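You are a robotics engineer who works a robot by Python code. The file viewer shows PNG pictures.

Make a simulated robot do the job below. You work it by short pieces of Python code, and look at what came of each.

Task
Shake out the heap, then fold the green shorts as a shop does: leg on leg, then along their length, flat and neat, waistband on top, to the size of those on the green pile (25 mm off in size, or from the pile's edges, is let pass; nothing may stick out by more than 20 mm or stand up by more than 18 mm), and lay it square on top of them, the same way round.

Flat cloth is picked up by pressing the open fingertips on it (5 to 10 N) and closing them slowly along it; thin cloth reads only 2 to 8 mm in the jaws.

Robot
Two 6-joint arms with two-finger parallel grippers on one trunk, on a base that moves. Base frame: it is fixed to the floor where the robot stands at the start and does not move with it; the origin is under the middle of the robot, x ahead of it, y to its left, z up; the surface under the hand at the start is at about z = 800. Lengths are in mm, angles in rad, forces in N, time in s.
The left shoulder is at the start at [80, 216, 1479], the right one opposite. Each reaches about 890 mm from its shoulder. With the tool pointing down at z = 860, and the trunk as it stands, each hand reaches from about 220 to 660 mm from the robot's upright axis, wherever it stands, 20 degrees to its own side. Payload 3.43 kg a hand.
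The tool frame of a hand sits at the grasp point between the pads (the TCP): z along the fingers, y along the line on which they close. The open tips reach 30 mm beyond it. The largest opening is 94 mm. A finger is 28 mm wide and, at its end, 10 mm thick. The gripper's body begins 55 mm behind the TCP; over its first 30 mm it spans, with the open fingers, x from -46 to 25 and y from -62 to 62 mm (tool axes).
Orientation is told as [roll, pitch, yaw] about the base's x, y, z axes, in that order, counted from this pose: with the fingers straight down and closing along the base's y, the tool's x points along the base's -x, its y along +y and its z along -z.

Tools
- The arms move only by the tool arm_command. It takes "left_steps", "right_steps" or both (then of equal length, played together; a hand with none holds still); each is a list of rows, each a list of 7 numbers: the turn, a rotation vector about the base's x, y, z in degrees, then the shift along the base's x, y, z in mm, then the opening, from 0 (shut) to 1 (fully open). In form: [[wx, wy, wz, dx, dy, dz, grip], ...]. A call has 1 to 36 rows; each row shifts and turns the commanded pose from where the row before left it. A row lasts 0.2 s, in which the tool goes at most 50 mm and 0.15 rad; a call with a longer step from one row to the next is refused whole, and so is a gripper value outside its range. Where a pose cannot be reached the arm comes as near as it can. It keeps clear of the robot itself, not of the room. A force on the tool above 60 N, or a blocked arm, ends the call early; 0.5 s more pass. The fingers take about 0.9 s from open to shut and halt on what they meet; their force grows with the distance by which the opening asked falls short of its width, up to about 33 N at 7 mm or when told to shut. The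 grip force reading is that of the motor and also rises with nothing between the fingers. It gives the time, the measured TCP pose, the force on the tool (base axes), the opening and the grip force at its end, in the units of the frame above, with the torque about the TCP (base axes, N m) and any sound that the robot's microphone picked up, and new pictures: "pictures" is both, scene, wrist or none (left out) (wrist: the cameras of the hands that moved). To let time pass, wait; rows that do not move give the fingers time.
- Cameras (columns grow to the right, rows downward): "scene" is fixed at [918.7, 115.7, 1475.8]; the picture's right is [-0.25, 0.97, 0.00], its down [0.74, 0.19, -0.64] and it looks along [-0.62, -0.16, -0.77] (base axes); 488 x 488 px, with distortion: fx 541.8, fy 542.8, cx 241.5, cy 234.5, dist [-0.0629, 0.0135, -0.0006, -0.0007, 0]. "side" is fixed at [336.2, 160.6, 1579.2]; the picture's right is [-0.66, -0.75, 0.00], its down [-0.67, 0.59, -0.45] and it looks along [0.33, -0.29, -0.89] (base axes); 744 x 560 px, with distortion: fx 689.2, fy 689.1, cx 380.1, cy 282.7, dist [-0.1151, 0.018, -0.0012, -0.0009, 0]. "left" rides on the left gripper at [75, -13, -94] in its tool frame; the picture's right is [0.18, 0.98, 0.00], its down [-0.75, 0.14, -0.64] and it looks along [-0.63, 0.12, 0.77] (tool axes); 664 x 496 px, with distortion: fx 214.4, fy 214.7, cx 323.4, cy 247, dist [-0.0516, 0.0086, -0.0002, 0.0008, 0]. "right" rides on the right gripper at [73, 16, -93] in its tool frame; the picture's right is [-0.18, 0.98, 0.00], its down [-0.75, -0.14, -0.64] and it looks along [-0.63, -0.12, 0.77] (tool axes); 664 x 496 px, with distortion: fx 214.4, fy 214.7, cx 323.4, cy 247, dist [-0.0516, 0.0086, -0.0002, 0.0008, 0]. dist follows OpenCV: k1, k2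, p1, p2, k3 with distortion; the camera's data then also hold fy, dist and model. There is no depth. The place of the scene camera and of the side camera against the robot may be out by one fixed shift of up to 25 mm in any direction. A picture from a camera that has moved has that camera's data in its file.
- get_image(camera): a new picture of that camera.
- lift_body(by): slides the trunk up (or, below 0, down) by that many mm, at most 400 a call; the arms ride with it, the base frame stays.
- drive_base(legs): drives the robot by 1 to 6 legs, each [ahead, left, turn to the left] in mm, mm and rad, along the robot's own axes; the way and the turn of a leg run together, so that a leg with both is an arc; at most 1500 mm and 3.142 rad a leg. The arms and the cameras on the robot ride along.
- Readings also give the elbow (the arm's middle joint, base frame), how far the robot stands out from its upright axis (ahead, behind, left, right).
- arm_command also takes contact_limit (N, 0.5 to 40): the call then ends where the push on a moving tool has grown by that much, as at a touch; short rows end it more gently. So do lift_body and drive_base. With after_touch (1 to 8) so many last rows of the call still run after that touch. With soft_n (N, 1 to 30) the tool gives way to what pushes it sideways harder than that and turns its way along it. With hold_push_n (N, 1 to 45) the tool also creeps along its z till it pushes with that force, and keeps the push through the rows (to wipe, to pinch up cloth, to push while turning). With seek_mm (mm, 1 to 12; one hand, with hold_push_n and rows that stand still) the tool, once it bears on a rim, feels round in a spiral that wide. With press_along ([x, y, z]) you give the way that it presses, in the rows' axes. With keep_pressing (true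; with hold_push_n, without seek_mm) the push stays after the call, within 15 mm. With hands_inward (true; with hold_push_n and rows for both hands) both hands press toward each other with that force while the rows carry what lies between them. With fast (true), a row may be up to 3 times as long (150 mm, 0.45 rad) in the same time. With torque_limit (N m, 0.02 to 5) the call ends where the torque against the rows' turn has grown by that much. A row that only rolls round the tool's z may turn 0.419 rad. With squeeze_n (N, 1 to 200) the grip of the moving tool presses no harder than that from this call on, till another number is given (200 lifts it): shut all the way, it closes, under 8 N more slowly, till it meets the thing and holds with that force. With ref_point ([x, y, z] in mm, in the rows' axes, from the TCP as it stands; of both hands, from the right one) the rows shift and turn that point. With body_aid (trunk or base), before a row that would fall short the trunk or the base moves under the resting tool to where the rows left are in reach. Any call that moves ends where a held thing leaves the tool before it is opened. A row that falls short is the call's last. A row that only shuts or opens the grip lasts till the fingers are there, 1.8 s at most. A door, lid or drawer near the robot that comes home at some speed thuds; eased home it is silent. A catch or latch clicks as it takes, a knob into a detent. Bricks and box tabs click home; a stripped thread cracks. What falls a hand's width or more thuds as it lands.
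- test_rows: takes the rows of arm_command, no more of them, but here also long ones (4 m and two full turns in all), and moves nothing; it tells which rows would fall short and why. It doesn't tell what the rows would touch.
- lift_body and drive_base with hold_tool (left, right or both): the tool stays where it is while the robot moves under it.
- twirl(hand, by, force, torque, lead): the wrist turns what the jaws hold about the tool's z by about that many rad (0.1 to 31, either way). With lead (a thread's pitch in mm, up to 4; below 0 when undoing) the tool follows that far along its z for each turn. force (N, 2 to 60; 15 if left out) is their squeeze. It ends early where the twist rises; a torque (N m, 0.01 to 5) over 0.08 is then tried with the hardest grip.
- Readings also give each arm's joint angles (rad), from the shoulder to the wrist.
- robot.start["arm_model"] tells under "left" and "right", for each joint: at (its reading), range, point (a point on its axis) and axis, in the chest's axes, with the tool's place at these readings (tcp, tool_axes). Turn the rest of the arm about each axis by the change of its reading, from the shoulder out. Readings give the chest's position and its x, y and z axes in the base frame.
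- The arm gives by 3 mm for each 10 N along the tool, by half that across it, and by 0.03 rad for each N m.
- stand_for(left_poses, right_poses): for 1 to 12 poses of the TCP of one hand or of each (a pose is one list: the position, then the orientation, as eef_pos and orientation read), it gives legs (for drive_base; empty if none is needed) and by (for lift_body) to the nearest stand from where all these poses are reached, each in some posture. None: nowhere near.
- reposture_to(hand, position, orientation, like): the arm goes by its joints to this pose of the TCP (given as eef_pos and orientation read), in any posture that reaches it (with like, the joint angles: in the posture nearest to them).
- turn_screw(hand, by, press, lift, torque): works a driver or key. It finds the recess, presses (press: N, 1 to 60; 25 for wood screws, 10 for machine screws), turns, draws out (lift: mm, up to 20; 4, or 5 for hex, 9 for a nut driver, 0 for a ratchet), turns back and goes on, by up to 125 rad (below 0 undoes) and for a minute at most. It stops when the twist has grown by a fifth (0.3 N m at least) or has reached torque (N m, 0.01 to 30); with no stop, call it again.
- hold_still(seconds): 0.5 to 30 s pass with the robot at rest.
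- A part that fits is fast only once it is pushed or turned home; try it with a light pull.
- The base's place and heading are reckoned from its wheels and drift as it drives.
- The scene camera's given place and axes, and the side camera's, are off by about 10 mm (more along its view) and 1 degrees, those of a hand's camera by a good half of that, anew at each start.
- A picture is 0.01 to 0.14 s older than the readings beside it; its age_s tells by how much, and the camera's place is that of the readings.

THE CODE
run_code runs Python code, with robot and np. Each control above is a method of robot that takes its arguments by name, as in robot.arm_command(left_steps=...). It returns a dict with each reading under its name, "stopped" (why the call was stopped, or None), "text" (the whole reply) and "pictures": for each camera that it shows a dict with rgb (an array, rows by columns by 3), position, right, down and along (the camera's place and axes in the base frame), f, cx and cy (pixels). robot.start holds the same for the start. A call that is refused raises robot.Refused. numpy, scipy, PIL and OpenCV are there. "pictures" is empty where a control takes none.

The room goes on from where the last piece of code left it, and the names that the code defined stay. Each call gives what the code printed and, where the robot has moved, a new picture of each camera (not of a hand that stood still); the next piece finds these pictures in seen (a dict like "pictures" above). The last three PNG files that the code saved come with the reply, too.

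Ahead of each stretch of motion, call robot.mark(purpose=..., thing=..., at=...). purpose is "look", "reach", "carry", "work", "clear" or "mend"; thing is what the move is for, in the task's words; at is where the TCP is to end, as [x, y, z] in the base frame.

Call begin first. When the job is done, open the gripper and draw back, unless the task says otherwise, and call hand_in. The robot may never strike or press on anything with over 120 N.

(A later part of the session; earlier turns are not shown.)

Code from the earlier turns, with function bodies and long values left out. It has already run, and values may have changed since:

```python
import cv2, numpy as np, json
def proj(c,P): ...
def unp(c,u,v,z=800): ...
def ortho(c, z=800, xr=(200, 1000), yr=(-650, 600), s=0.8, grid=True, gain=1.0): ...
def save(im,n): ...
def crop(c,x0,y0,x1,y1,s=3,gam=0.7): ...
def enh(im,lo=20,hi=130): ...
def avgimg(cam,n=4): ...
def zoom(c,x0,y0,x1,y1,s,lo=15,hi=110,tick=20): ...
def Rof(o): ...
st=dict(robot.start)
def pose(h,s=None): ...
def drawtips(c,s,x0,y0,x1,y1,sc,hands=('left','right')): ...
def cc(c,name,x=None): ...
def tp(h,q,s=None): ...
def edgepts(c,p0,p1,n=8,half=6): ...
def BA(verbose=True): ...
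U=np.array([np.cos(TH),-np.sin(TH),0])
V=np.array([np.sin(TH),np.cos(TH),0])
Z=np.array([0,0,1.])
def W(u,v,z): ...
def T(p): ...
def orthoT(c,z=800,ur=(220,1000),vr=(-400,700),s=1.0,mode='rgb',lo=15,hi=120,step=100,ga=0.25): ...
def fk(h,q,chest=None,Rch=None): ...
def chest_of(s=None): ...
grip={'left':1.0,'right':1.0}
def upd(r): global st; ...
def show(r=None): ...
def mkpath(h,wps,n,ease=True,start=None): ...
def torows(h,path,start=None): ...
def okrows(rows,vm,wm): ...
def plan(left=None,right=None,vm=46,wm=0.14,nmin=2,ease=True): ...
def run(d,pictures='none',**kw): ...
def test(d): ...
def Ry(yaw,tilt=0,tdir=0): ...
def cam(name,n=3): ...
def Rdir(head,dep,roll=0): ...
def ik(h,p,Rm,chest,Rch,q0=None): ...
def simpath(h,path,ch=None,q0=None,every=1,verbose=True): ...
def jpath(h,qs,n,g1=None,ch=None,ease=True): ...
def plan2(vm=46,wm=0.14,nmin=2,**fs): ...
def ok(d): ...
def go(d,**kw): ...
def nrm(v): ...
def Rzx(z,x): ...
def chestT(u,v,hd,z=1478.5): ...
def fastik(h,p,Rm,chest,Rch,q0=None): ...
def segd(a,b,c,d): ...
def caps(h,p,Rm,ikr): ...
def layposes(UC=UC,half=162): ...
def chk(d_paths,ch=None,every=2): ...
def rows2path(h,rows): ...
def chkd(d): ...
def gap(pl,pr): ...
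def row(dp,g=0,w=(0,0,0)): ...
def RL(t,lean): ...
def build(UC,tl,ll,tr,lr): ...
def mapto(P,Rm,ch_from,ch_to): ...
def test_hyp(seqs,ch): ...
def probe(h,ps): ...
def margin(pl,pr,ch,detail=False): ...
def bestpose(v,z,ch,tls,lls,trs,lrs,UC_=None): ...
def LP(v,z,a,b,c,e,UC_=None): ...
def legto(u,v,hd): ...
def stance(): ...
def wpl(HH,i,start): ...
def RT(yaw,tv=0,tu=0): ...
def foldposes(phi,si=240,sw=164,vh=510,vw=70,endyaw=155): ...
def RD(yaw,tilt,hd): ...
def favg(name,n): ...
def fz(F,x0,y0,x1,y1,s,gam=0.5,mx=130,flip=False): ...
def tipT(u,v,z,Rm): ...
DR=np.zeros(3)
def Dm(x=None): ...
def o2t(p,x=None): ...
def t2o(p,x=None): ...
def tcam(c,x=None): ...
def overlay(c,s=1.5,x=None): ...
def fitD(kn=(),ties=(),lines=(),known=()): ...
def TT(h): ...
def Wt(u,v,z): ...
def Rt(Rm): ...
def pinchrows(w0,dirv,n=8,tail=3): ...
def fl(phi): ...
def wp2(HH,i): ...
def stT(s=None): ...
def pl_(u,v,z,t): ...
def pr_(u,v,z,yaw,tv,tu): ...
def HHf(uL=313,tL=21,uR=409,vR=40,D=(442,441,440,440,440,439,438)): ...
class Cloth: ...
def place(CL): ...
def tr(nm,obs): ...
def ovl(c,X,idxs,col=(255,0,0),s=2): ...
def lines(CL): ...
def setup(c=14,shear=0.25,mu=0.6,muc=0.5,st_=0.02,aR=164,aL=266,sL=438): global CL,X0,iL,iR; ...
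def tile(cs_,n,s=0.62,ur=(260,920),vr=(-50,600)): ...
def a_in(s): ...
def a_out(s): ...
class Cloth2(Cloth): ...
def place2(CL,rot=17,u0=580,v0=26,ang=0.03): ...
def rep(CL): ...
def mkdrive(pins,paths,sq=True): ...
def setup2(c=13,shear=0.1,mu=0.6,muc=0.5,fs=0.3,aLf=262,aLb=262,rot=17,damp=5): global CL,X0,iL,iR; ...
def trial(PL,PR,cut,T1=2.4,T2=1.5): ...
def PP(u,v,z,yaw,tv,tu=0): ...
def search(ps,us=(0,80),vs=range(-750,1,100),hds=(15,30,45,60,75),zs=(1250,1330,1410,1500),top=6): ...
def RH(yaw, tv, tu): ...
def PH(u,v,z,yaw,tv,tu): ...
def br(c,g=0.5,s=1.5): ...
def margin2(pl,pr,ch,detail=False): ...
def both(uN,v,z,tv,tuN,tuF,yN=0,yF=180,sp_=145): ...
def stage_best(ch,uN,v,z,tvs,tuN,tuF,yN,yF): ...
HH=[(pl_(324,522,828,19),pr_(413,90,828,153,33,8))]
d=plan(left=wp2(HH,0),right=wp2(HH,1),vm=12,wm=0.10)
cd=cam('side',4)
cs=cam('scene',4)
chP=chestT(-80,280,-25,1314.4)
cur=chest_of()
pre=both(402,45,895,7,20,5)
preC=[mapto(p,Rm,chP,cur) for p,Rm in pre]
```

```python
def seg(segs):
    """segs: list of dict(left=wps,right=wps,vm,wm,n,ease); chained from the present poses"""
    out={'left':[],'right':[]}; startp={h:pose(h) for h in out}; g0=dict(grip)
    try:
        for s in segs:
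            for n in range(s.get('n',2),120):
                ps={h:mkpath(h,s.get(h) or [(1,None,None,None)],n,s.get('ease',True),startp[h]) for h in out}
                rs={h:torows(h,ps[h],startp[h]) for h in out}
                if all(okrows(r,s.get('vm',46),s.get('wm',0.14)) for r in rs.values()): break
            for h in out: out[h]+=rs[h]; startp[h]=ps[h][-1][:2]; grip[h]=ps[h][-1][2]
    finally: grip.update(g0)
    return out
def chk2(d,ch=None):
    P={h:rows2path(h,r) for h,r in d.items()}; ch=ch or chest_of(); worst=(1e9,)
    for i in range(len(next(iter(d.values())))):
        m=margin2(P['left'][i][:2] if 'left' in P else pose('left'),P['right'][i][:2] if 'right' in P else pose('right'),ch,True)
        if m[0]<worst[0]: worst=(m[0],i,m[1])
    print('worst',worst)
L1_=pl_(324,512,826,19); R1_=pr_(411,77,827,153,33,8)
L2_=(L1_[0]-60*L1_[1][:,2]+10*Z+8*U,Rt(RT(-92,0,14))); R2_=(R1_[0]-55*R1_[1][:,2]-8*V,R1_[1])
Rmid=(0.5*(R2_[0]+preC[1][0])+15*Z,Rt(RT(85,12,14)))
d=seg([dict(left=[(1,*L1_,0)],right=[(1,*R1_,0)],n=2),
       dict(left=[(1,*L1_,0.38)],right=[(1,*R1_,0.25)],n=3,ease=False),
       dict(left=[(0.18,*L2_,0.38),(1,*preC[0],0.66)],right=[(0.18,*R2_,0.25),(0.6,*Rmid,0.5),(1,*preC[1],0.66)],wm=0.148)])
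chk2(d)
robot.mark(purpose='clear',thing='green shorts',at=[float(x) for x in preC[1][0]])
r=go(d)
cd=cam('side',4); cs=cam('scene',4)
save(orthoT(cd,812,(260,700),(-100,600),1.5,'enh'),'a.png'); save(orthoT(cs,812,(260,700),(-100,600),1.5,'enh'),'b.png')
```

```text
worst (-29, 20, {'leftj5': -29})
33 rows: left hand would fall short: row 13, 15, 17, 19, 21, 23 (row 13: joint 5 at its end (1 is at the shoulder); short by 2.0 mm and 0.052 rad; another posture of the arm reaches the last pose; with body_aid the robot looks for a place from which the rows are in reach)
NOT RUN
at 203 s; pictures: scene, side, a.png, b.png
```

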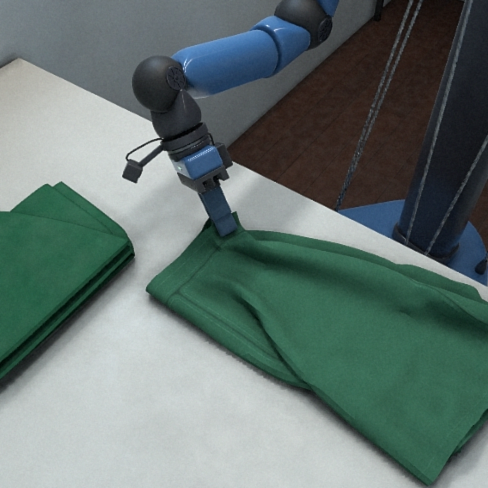

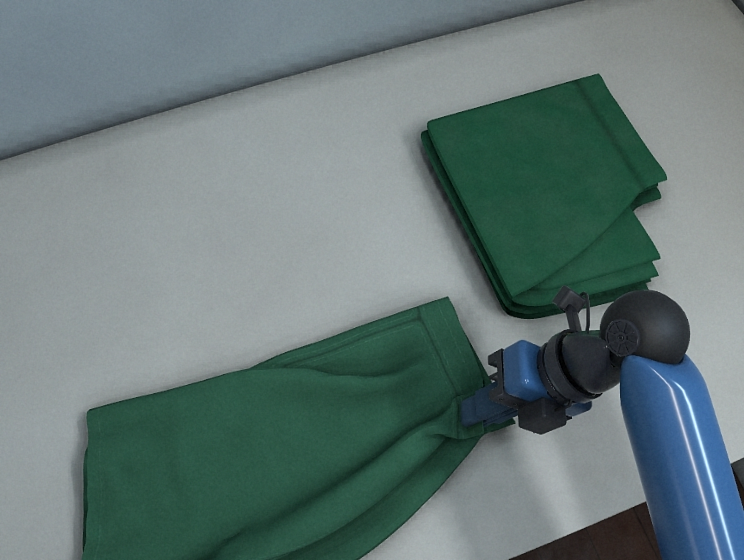

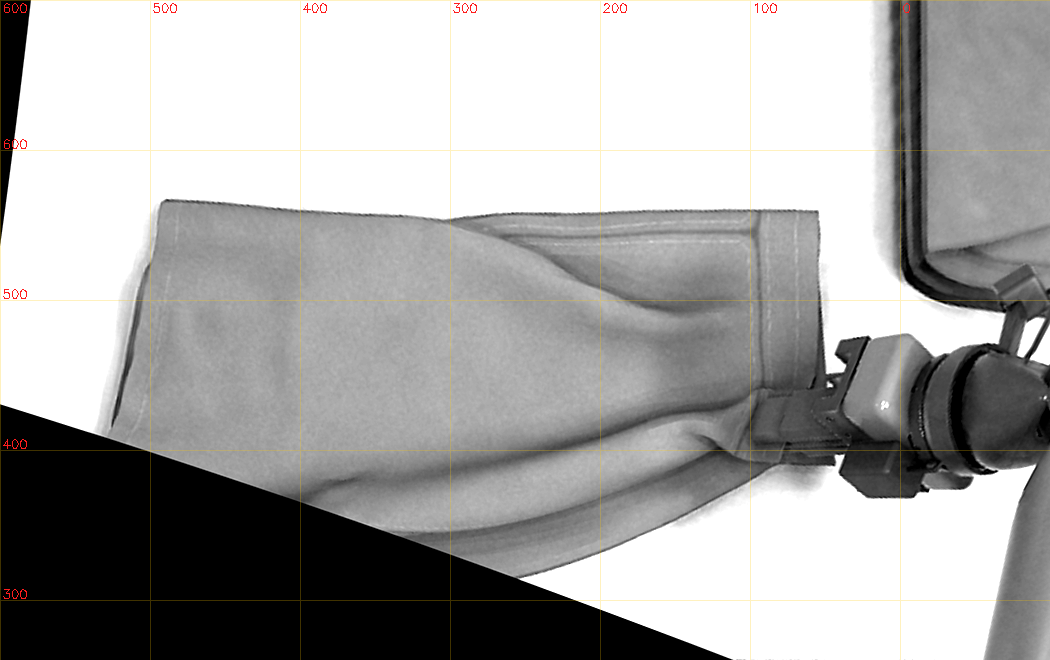

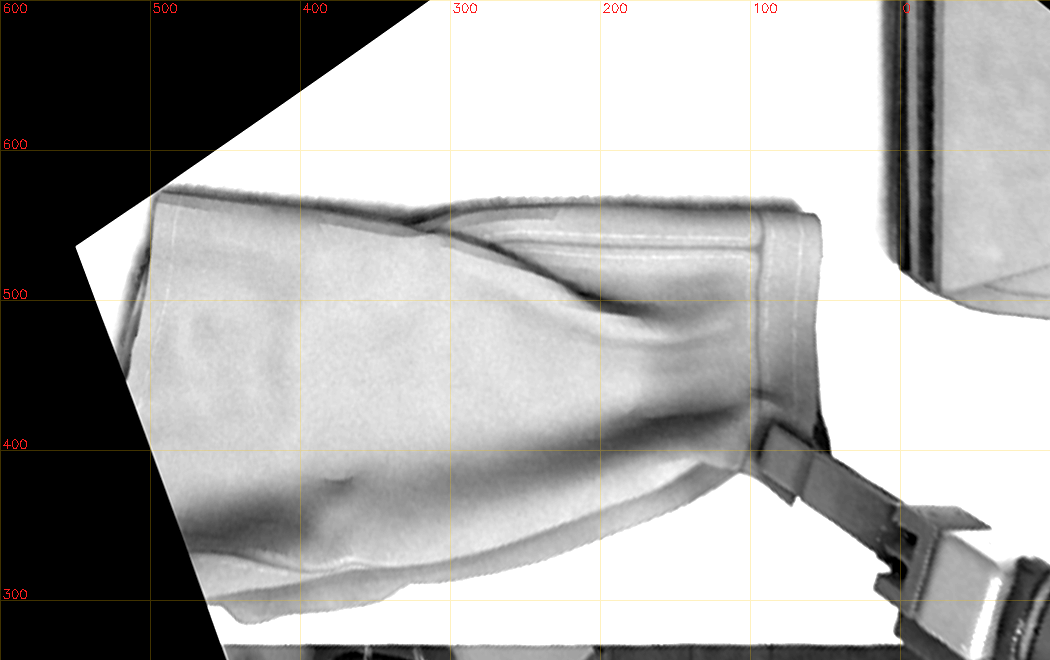

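```python
L2_=(L1_[0]-55*L1_[1][:,2]+5*Z+14*U,Rt(RT(-92,0,22)))
Lmid=(Wt(455,380,915),Rt(RT(-128,-2,22)))
d=seg([dict(left=[(1,*L1_,0)],right=[(1,*R1_,0)],n=2),
       dict(left=[(1,*L1_,0.38)],right=[(1,*R1_,0.25)],n=3,ease=False),
       dict(left=[(0.18,*L2_,0.38),(0.58,*Lmid,0.5),(1,*preC[0],0.66)],right=[(0.18,*R2_,0.25),(0.6,*Rmid,0.5),(1,*preC[1],0.66)],wm=0.148)])
chk2(d)
if ok(d):
    r=run(d)
    cd=cam('side',4); cs=cam('scene',4)
    save(orthoT(cd,812,(260,700),(-100,600),1.5,'enh'),'a.png')
```

```text
worst (4, 1, {'leftcol0': 4})
33 rows: every row is in reach
left W [568.8 -23.8 924.2] T [539.9 180.7 924.2] o [-0.13  0.09  3.03] F [-0.1, 2.7, -1.1] w 61.7 gf 0.0 q [-0.32  0.81  0.    0.99 -0.16 -1.82 -2.42]
right W [417.3  -7.1 922.9] T [392.4 142.2 922.9] o [ 0.13 -0.34 -0.15] F [2.3, -0.2, 1.4] w 61.4 gf 0.1 q [-0.39  0.27  0.    1.86  0.14 -1.8   0.01]
base [-26.4, 273.0, -0.551] chest [-24.4, 272.5, 1314.4] t 211.7
at 212 s; pictures: scene, right, left, side, a.png
```

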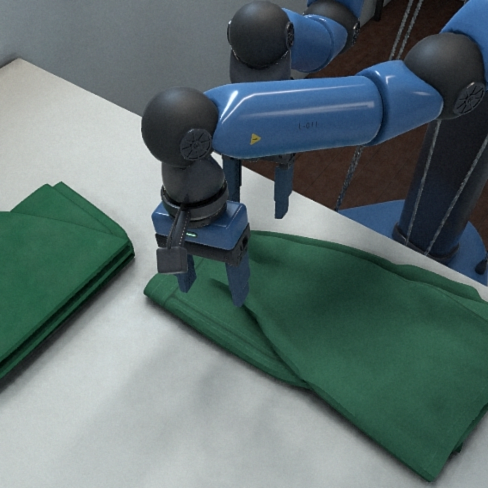

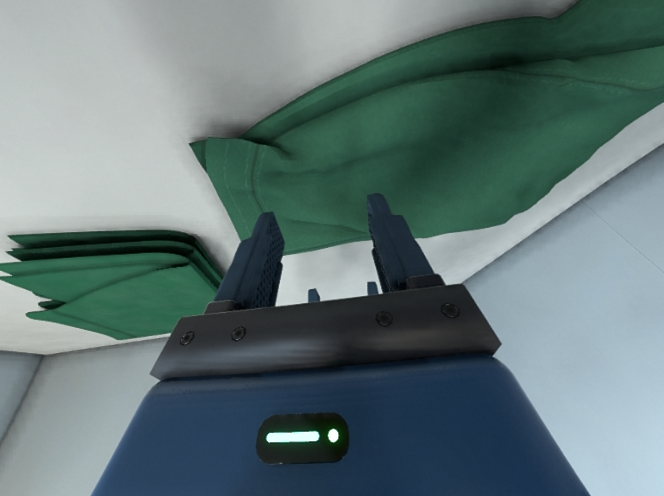

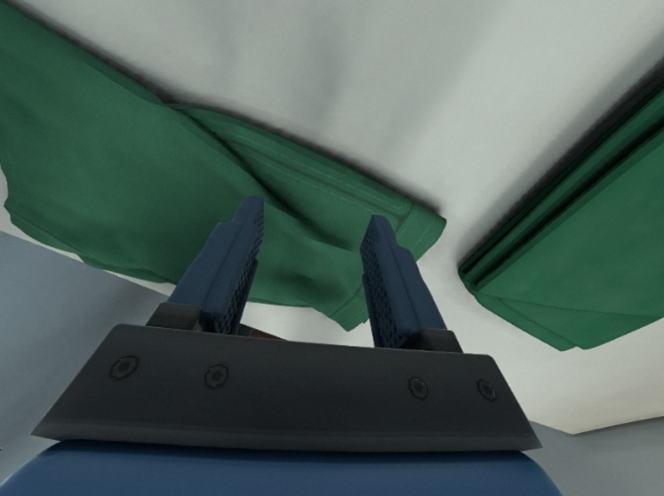

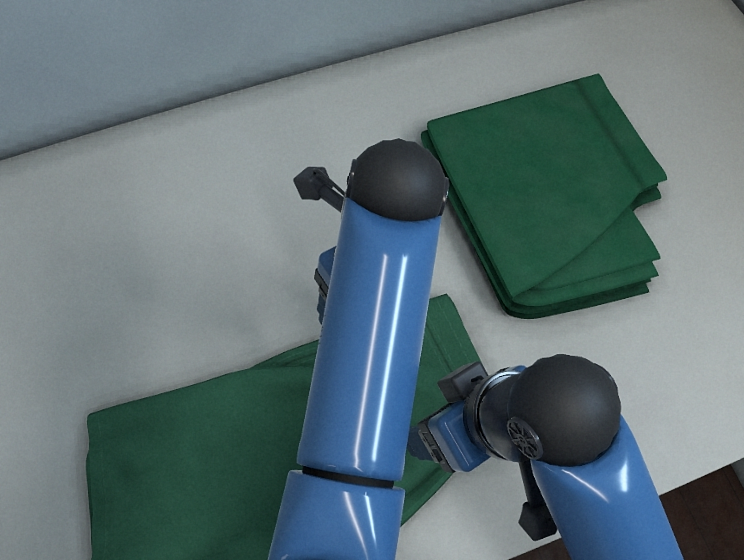

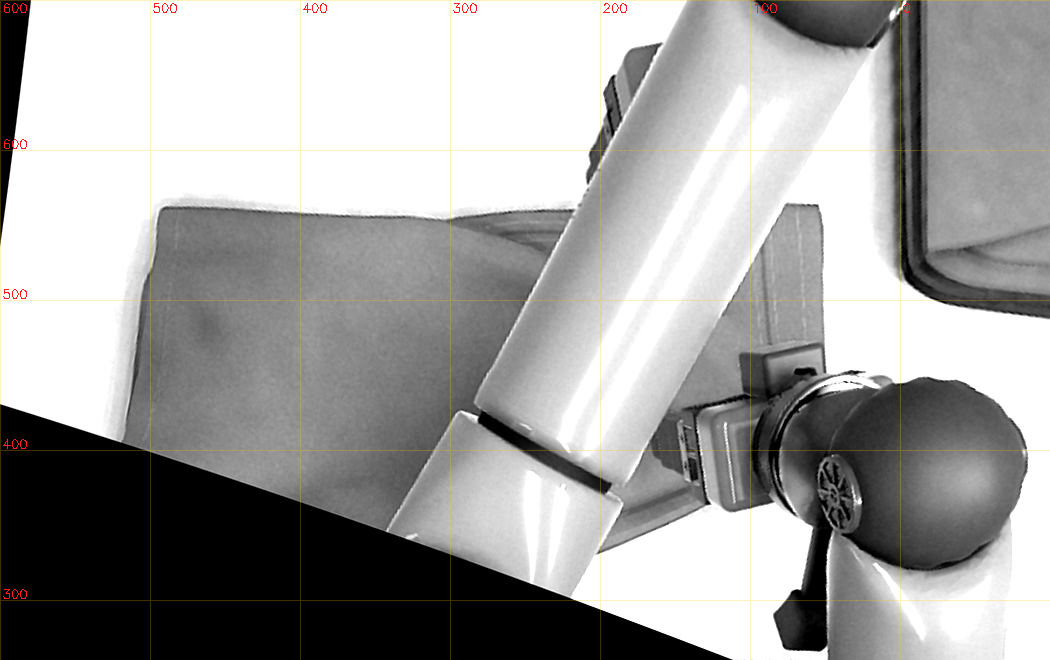

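```python
SA=cam('side',6); CA=cam('scene',6); LA=tcam(cam('left',6)); RA=tcam(cam('right',6))
save(zoom(RA,0,100,330,360,4.4,15,140),'a.png'); save(zoom(LA,300,150,664,380,4.2,15,140),'b.png'); save(zoom(SA,400,50,700,400,3,15,140),'c.png')
```

```text
at 212 s; pictures: a.png, b.png, c.png
```

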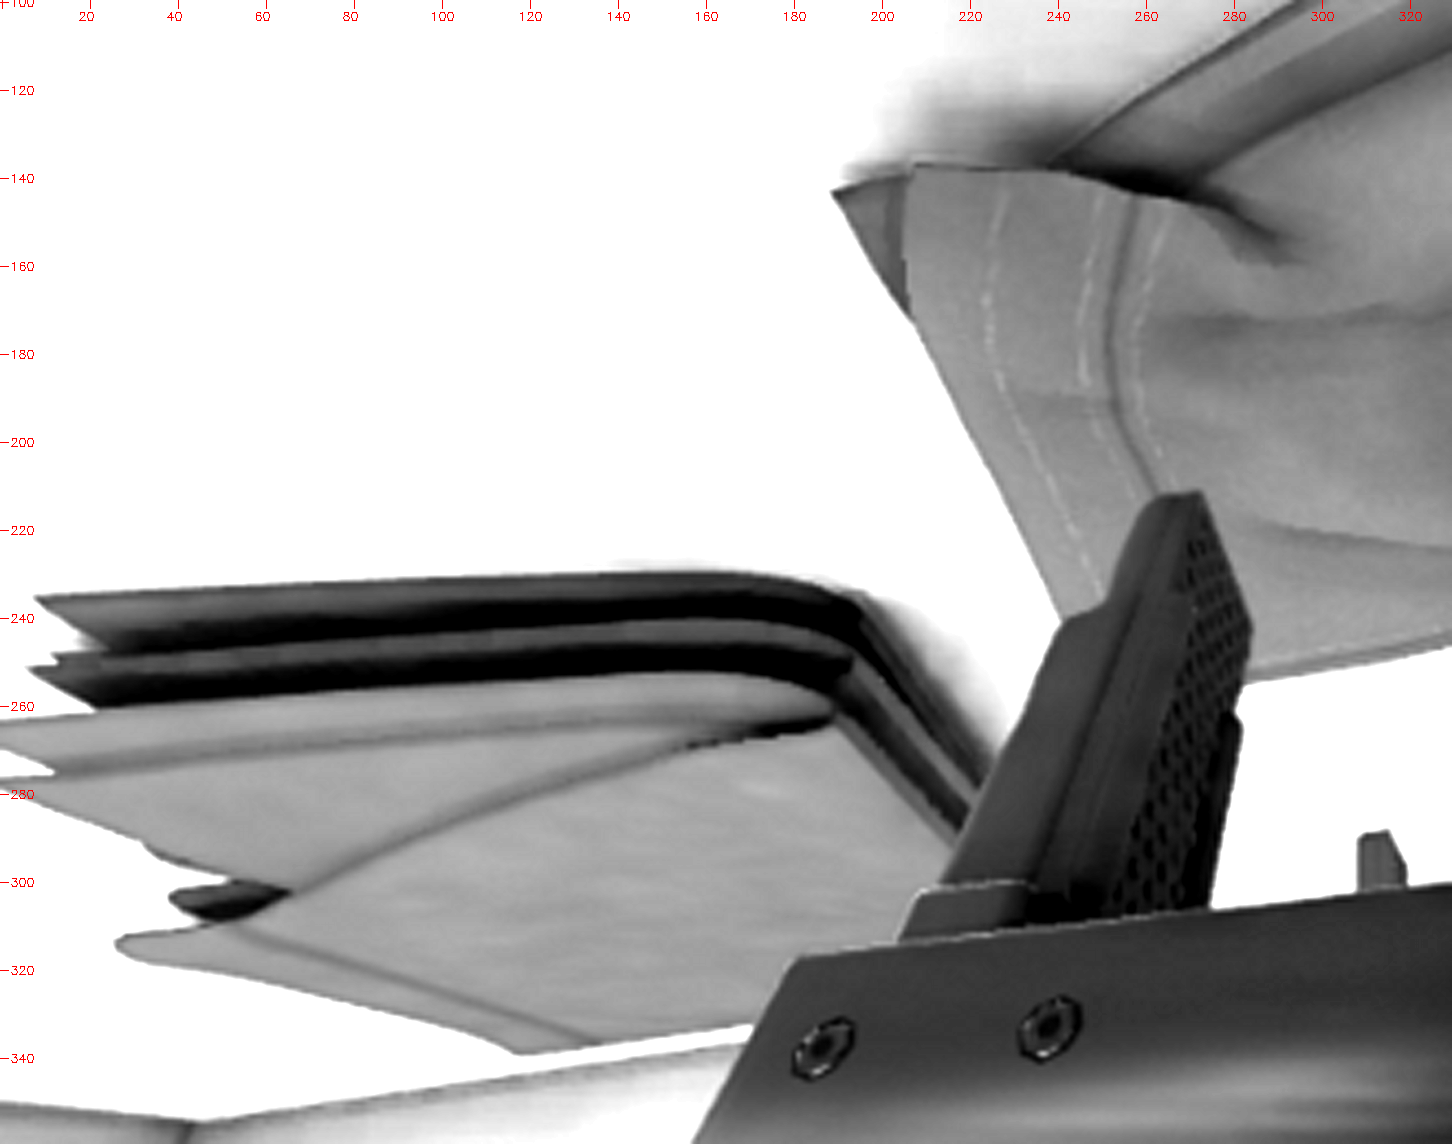

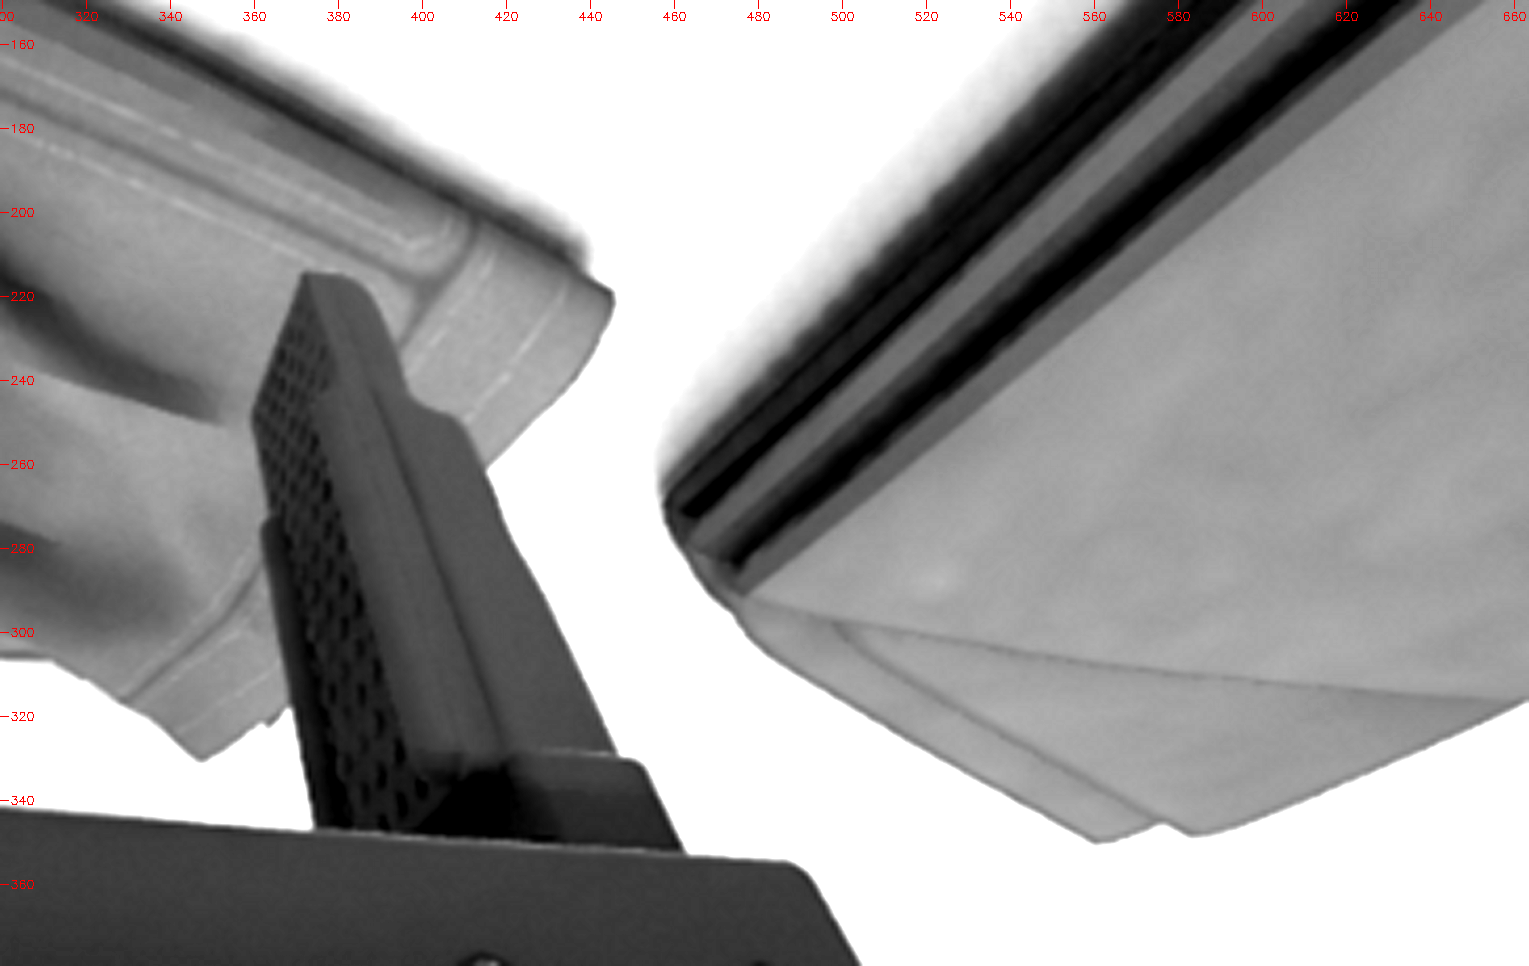

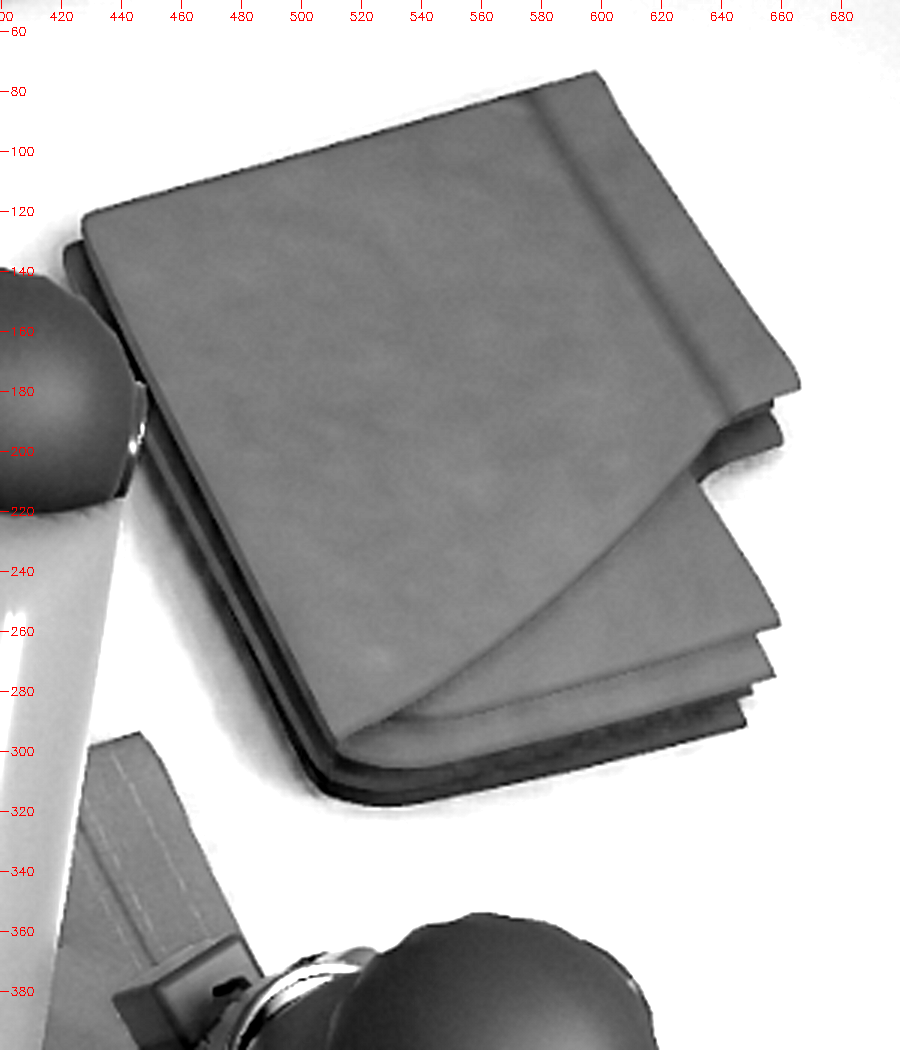

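```python
tr('top corner',[(RA,207,137),(LA,347.5,330.5)]); tr('low corner',[(RA,188.5,143),(LA,363.5,322.5)])
tr('nose top',[(SA,446,294),(LA,445.5,221),(CA,144,292)])
PK={}
PK['nl']=tr('pile near-left',[(SA,512,296),(LA,479,291),(RA,189,263)])
PK['hem1']=tr('pile hem a',[(SA,658,275),(LA,561,350)]); PK['hem2']=tr('pile hem b',[(SA,660,258),(LA,585,348.5)])
PK['wn']=tr('pile waist near',[(SA,666.5,178),(RA,26,314)]); PK['wf']=tr('pile waist far',[(SA,599,73.5),(RA,117,339)])
PK['low']=tr('pile lowest hem',[(SA,648.5,292),(RA,7.5,235.5)])
print('far-left',T(unp(SA,427,121,840)).round())
leg=legto(-80,280,-25); print(leg)
```

```text
top corner [378.  63. 827.] [0.8 0.8]
low corner [389.  44. 814.] [0.9 0.9]
nose top [562.  56. 813.] [0.9 0.2 1.1]
pile near-left [523.  -8. 841.] [0.6 1.  0.9]
pile hem a [ 491. -194.  830.] [1.3 1.3]
pile hem b [ 510. -207.  833.] [1.7 1.7]
pile waist near [ 608. -269.  839.] [3.1 3.1]
pile waist far [ 796. -273.  839.] [1.6 1.6]
pile lowest hem [ 484. -184.  804.] [2.4 2.4]
far-left [795. -12. 840.]
[27.72080792632644, 44.849492730463766, -0.24919563932385147]
at 212 s; pictures: none, as the robot has not moved
```

```python
robot.mark(purpose='reach',thing='green shorts: folded waistband',at=[float(x) for x in PH(408,62,803,0,7,20)[0]])
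r=upd(robot.drive_base(legs=[leg])); show(r); print(stance())
SB=cam('side',5); CB=cam('scene',5); LB0=cam('left',5); RB0=cam('right',5); LB=tcam(LB0); RB=tcam(RB0)
save(zoom(RB,40,80,420,360,3.8,15,140),'a.png'); save(zoom(LB,200,120,600,380,3.8,15,140),'b.png')
for k,P in PK.items(): print(k,proj(RB,W(*P)).round(1),proj(LB,W(*P)).round(1))
```

```text
left W [ 530.7 -137.9  924.1] T [545.   60.5 924.1] o [-0.13  0.09  2.79] F [0.3, 2.6, -0.1] w 61.7 gf 0.0 q [-0.32  0.81  0.    1.   -0.16 -1.82 -2.42]
right W [388.  -85.7 922.8] T [393.   58.4 922.8] o [ 0.13 -0.34 -0.39] F [2.2, 0.0, 0.8] w 61.4 gf 0.0 q [-0.39  0.27  0.    1.86  0.14 -1.8   0.01]
base [27.2, 291.6, -0.797] chest [25.4, 290.5, 1314.4] t 213.4
(array([ -79.9,  280.4, 1314.4]), np.float64(-24.45))
nl [285.9 256. ] [386.9 236.6]
hem1 [139.  271.3] [539.2 294. ]
hem2 [142.1 281.5] [566.1 286.3]
wn [157.7 313.6] [777.2 216.5]
wf [216.7 332.3] [115733.8 -53898.7]
low [146.2 249.5] [511.4 280.9]
at 213 s; pictures: scene, right, left, side, a.png, b.png
```

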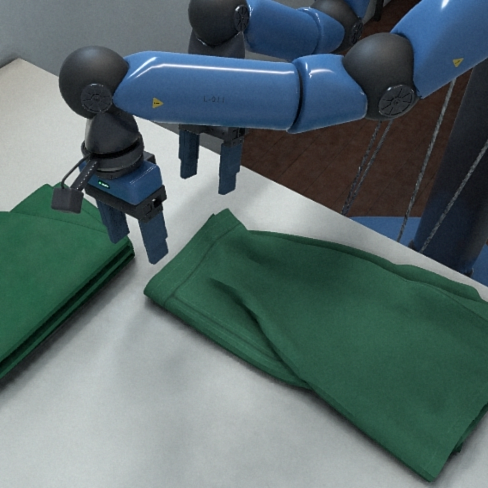

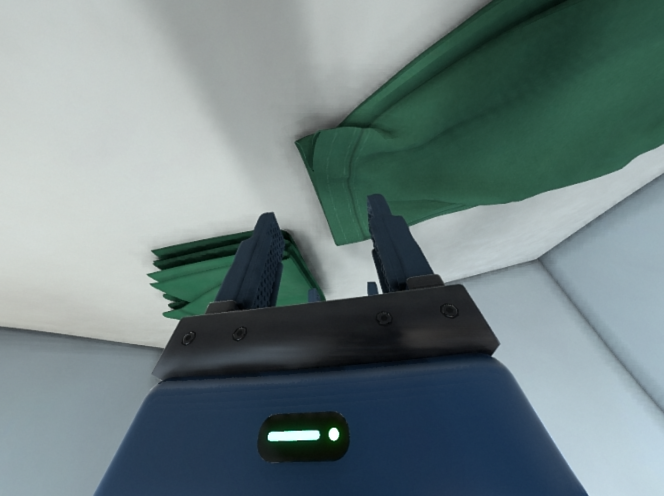

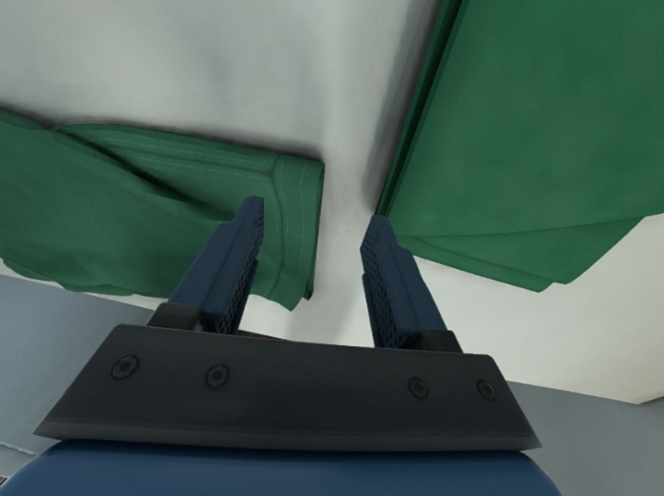

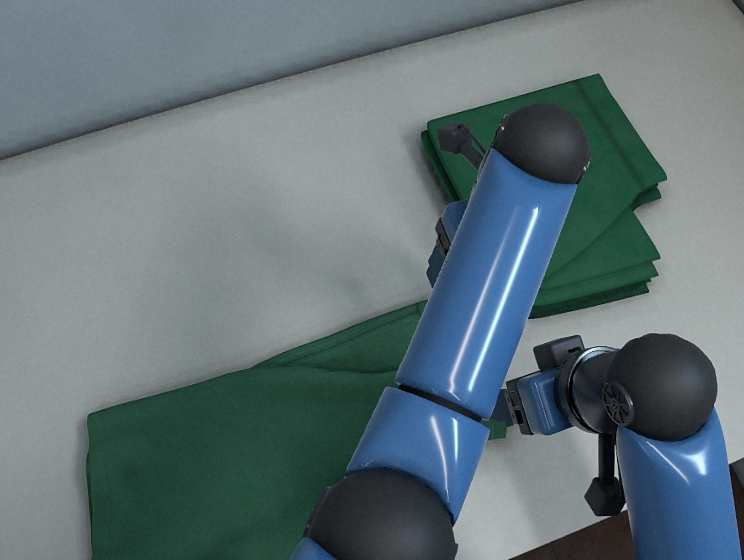

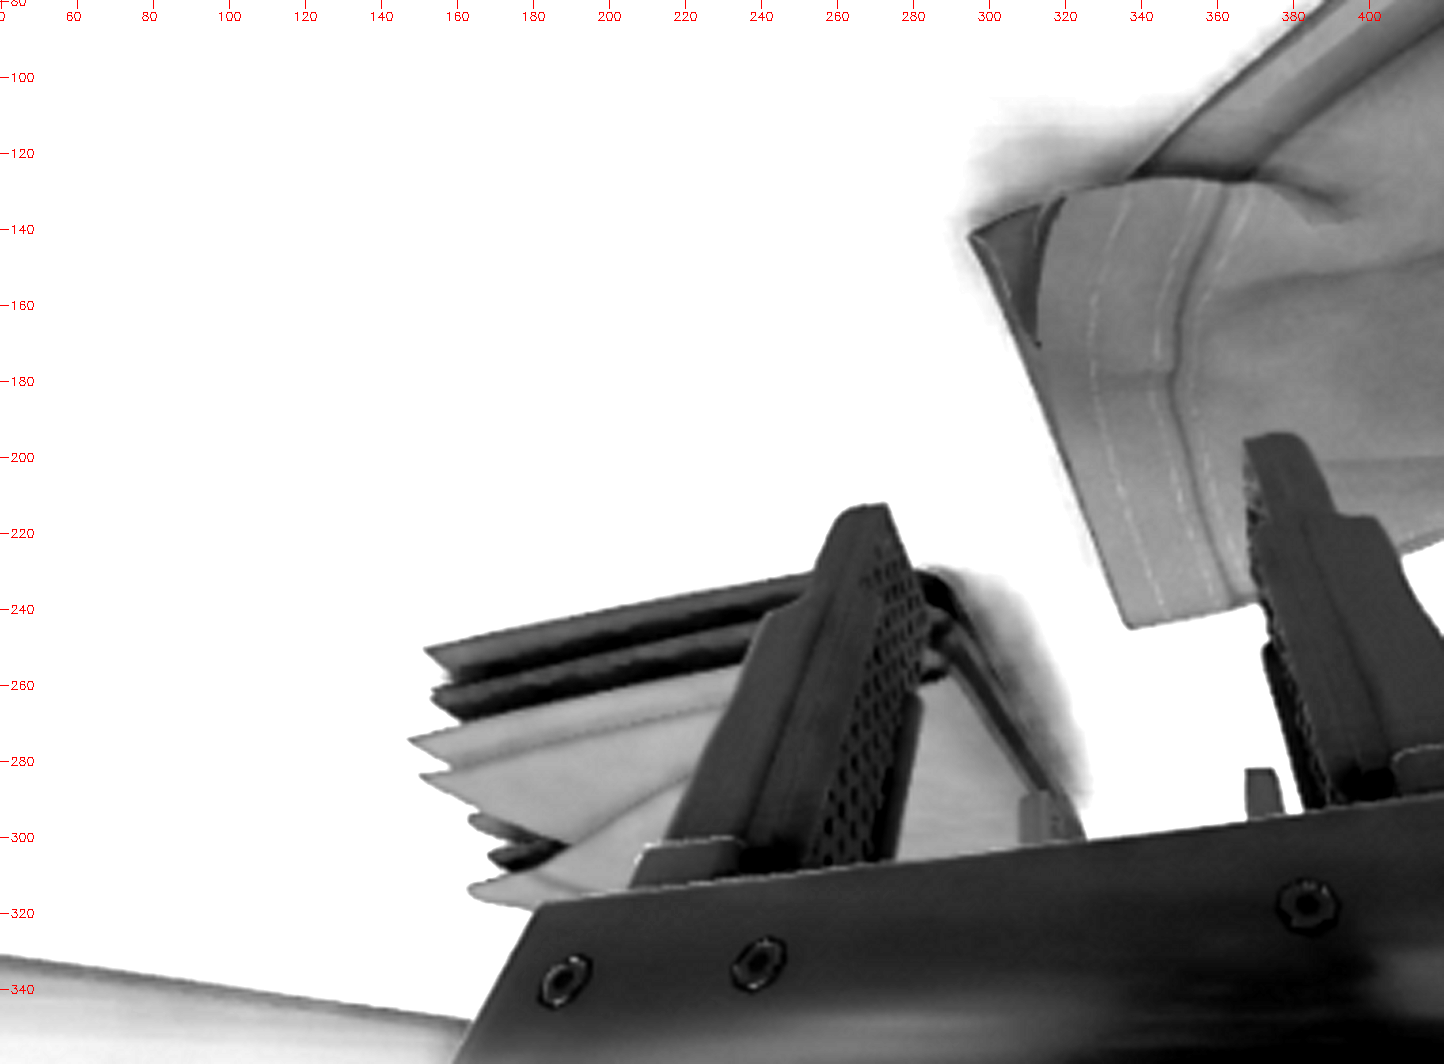

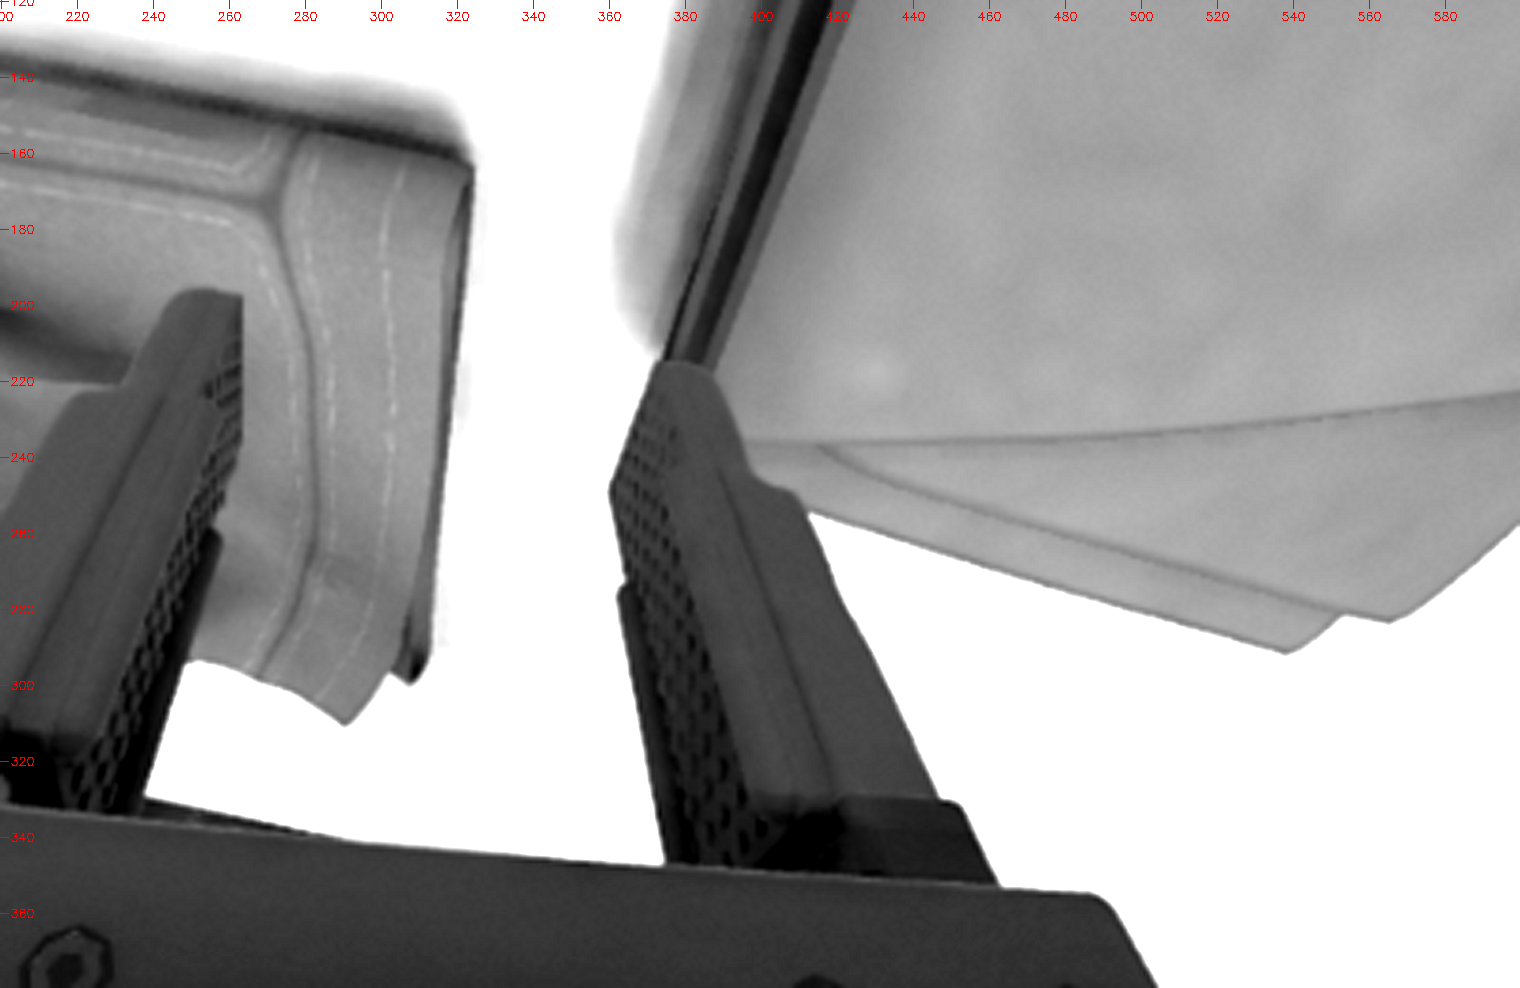

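```python
print(T([*DR[:2],0]),np.degrees(DR[2]))
fitD(known=[(RB0,(319,131.5),W(378,63,827)),(RB0,(295,142),W(389,44,814)),(LB0,(290.5,310),W(378,63,827)),(LB0,(308,299.5),W(389,44,814)),
            (LB0,(538.5,291.5),W(*PK['hem1'])),(LB0,(566,283),W(*PK['hem2'])),(RB0,(147,274.5),W(*PK['hem1'])),(RB0,(150,284),W(*PK['hem2'])),(RB0,(151,250.5),W(*PK['low'])),(RB0,(163,313.5),W(*PK['wn'])),(RB0,(337,245),W(560,55,815))])
LB=tcam(LB0); RB=tcam(RB0)
tr('top corner',[(RB,319,131.5),(LB,290.5,310)]); tr('low corner',[(RB,295,142),(LB,308,299.5)]); tr('nose',[(RB,337,245),(LB,323,166)])
print('top edge',[T(unp(LB,*p,z)).round() for p,z in[((316,190),820),((315,220),818),((312,260),818),((308,280),820)]])
print('low edge',[T(unp(LB,*p,803)).round() for p in[(324,165),(321,200),(317,240),(313,285)]])
print(TT('left'),TT('right'))
```

```text
[  1.34 -12.73   0.  ] -0.26315070409298047
drift T [  0.4 -17.2   0. ] deg -0.93 res [-0.3  1.5 -0.5  2.7 -0.7  0.9 -0.3  0.5  0.1  0.9 -1.1  0.7 -0.9 -1.3 -1.5 -1.3 -1.1  0.6  0.2  0.   0.3 -1.1 -1.3]
[]
top corner [378.  63. 828.] [1.7 1.7]
low corner [389.  43. 814.] [2.3 2.3]
nose [562.  56. 818.] [0.4 0.4]
top edge [array([541.,  58., 820.]), array([509.,  54., 818.]), array([459.,  50., 818.]), array([429.,  50., 820.])]
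low edge [array([559.,  56., 803.]), array([525.,  53., 803.]), array([477.,  49., 803.]), array([406.,  43., 803.])]
[543.1  43.4 924.1] [391.1  43.7 922.8]
at 213 s; pictures: none, as the robot has not moved
```

```python
g0=56/94
PLp=PH(548,69,812,180,4.5,3); PRp=PH(409,62,816,0,4.5,16)
print(margin2(PLp,PRp,chest_of(),True))
mid=[(PH(547,66,850,180,5,3)),(PH(407,60,852,0,5,17))]
d=plan(left=[(0.55,*mid[0],g0),(1,*PLp,g0)],right=[(0.55,*mid[1],g0),(1,*PRp,g0)],vm=22); chk2(d)
if ok(d):
    r=run(d)
    r=upd(robot.arm_command(left_steps=[row(0*Z,g0)]*7,right_steps=[row(0*Z,g0)]*7,hold_push_n=7)); print(r['text'][:600]); show(r)
    for h in('left','right'): p,Rm=pose(h); print(h,'tips',T(o2t(p+30*Rm[:,2])).round(1),st[h+'_ft_torque'])
```

```text
(34, {'rightcol0': 61, 'arms': 34})
worst (34, 0, {'leftj5': 36, 'rightj5': 42, 'arms': 34})
5 rows: every row is in reach
left W [ 541.2 -116.9  842.5] T [547.3  83.9 842.5] o [-0.08  0.05  2.79] F [0.3, 1.8, 1.6] w 55.8 gf 0.0 q [-0.26  0.74  0.    0.86 -0.1  -1.62 -2.44]
right W [401.7 -73.5 844.5] T [401.5  74.6 844.5] o [ 0.08 -0.28 -0.37] F [1.8, -0.7, 0.6] w 56.4 gf 0.0 q [-0.44  0.26  0.    1.64  0.08 -1.62  0.03]
base [27.2, 291.6, -0.797] chest [24.6, 290.7, 1314.4] t 214.8
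clock: 216.5
left_eef_pos: [541.6, -116.7, 836.3]
left_orientation: [-0.085, 0.058, 2.791]
left_force: [0.6, 0.8, 5.5]
left_mean force: [0.42, 0.93, 2.79]
left_ft_torque: [-0.1, 0.11, -0.3]
left_gripper_width: 55.8
left_grasp_force: 0.0
left_joint angles: [-0.265, 0.749, 0.0, 0.831, -0.101, -1.592, -2.436]
left_elbow: [369.0, 147.0, 1074.0]
right_eef_pos: [404.5, -73.7, 836.2]
right_orientation: [0.085, -0.283, -0.373]
right_force: [0.5, -2.4, 4.7]
right_mean force: [0.83, -1.78, 2.46]
right_ft_torque: [0.47, -0.02, 0.1]
right_gripper_width: 56.4
right_grasp_force: 0.6
right_joint angles: [-0.
left W [ 541.6 -116.7  836.3] T [547.6  84.2 836.3] o [-0.09  0.06  2.79] F [0.6, 0.8, 5.5] w 55.8 gf 0.0 q [-0.26  0.75  0.    0.83 -0.1  -1.59 -2.44]
right W [404.5 -73.7 836.2] T [404.2  75.4 836.2] o [ 0.09 -0.28 -0.37] F [0.5, -2.4, 4.7] w 56.4 gf 0.6 q [-0.44  0.26  0.    1.6   0.08 -1.58  0.02]
base [27.2, 291.6, -0.797] chest [23.7, 291.4, 1314.5] t 216.5
left tips [547.8  69.6 806.5] [-0.1, 0.11, -0.3]
right tips [411.   63.  807.5] [0.47, -0.02, 0.1]
at 217 s; pictures: scene, right, left, side
```

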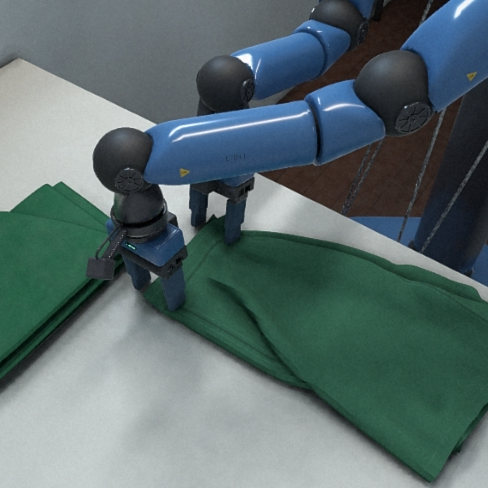

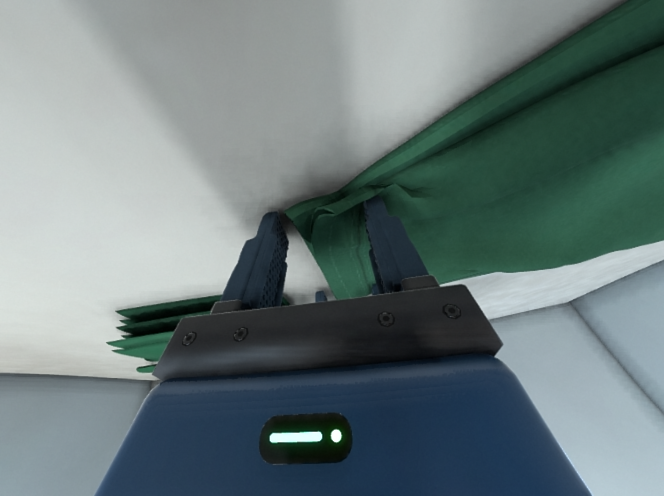

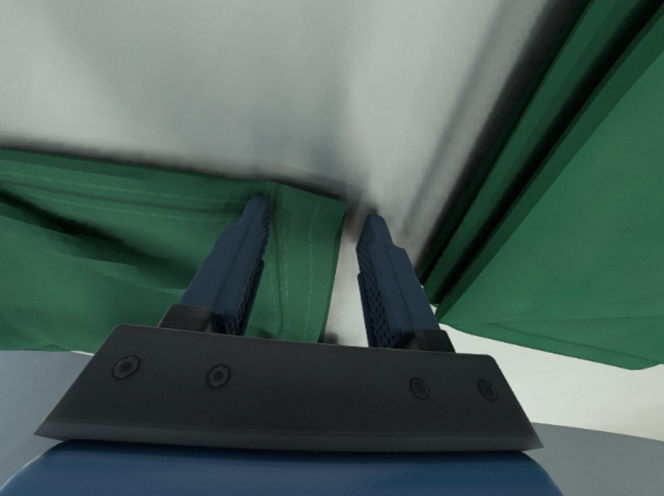

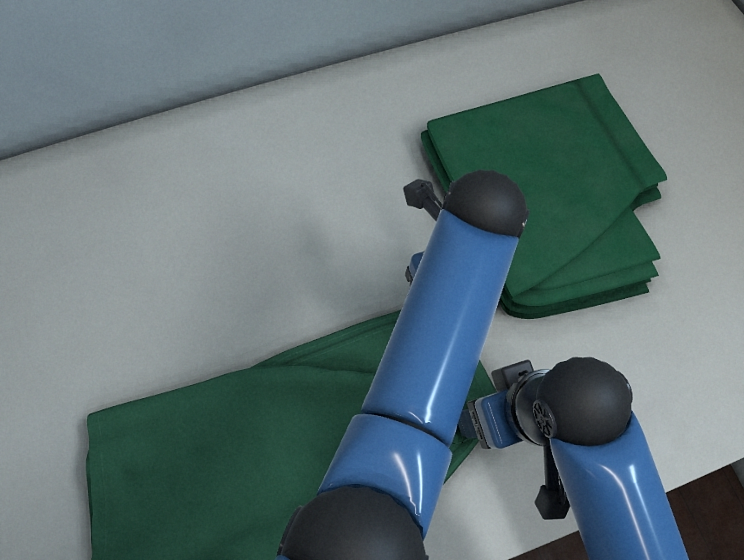

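```python
def closeRows(h,w0,wend=10,n=8,tail=3,pre=None):
    p,Rm=pose(h); y=Rm[:,1]*np.sign(Rm[:,1]@V); ws=np.linspace(w0,0,n+1); rows=[]
    for a,b in zip(ws[:-1],ws[1:]): rows.append(row(y*(max(a,wend)-max(b,wend))/2,b/94))
    return rows+[row(0*Z,0)]*tail
rl=[row(-1.2*Z-1.3*V,g0,2.5*U)]+closeRows('left',56); rr=[row(-0.5*Z-0.5*V,g0,1.0*U)]+closeRows('right',56)
robot.mark(purpose='reach',thing='green shorts: pinch the folded waistband',at=[float(x) for x in pose('right')[0]+23*V])
r=upd(robot.arm_command(left_steps=rl,right_steps=rr,hold_push_n=7)); grip.update(left=0.,right=0.); show(r); print(r['stopped'])
LB=tcam(cam('left',4)); RB=tcam(cam('right',4))
save(np.hstack([zoom(RB,220,140,430,310,3.8,15,140),zoom(LB,220,140,430,310,3.8,15,140)]),'a.png')
```

```text
left W [548.4 -97.1 838.6] T [547.  104.9 838.6] o [-0.12  0.06  2.78] F [-1.9, 0.3, 7.7] w 10.8 gf 29.8 q [-0.25  0.71  0.    0.9  -0.13 -1.65 -2.47]
right W [413.2 -53.3 838.1] T [405.   97.6 838.1] o [ 0.1  -0.29 -0.38] F [2.6, -3.0, 8.1] w 9.9 gf 31.1 q [-0.48  0.27  0.    1.6   0.08 -1.58  0.07]
base [27.2, 291.6, -0.797] chest [23.0, 291.5, 1314.4] t 219.4
None
at 219 s; pictures: scene, right, left, side, a.png
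```

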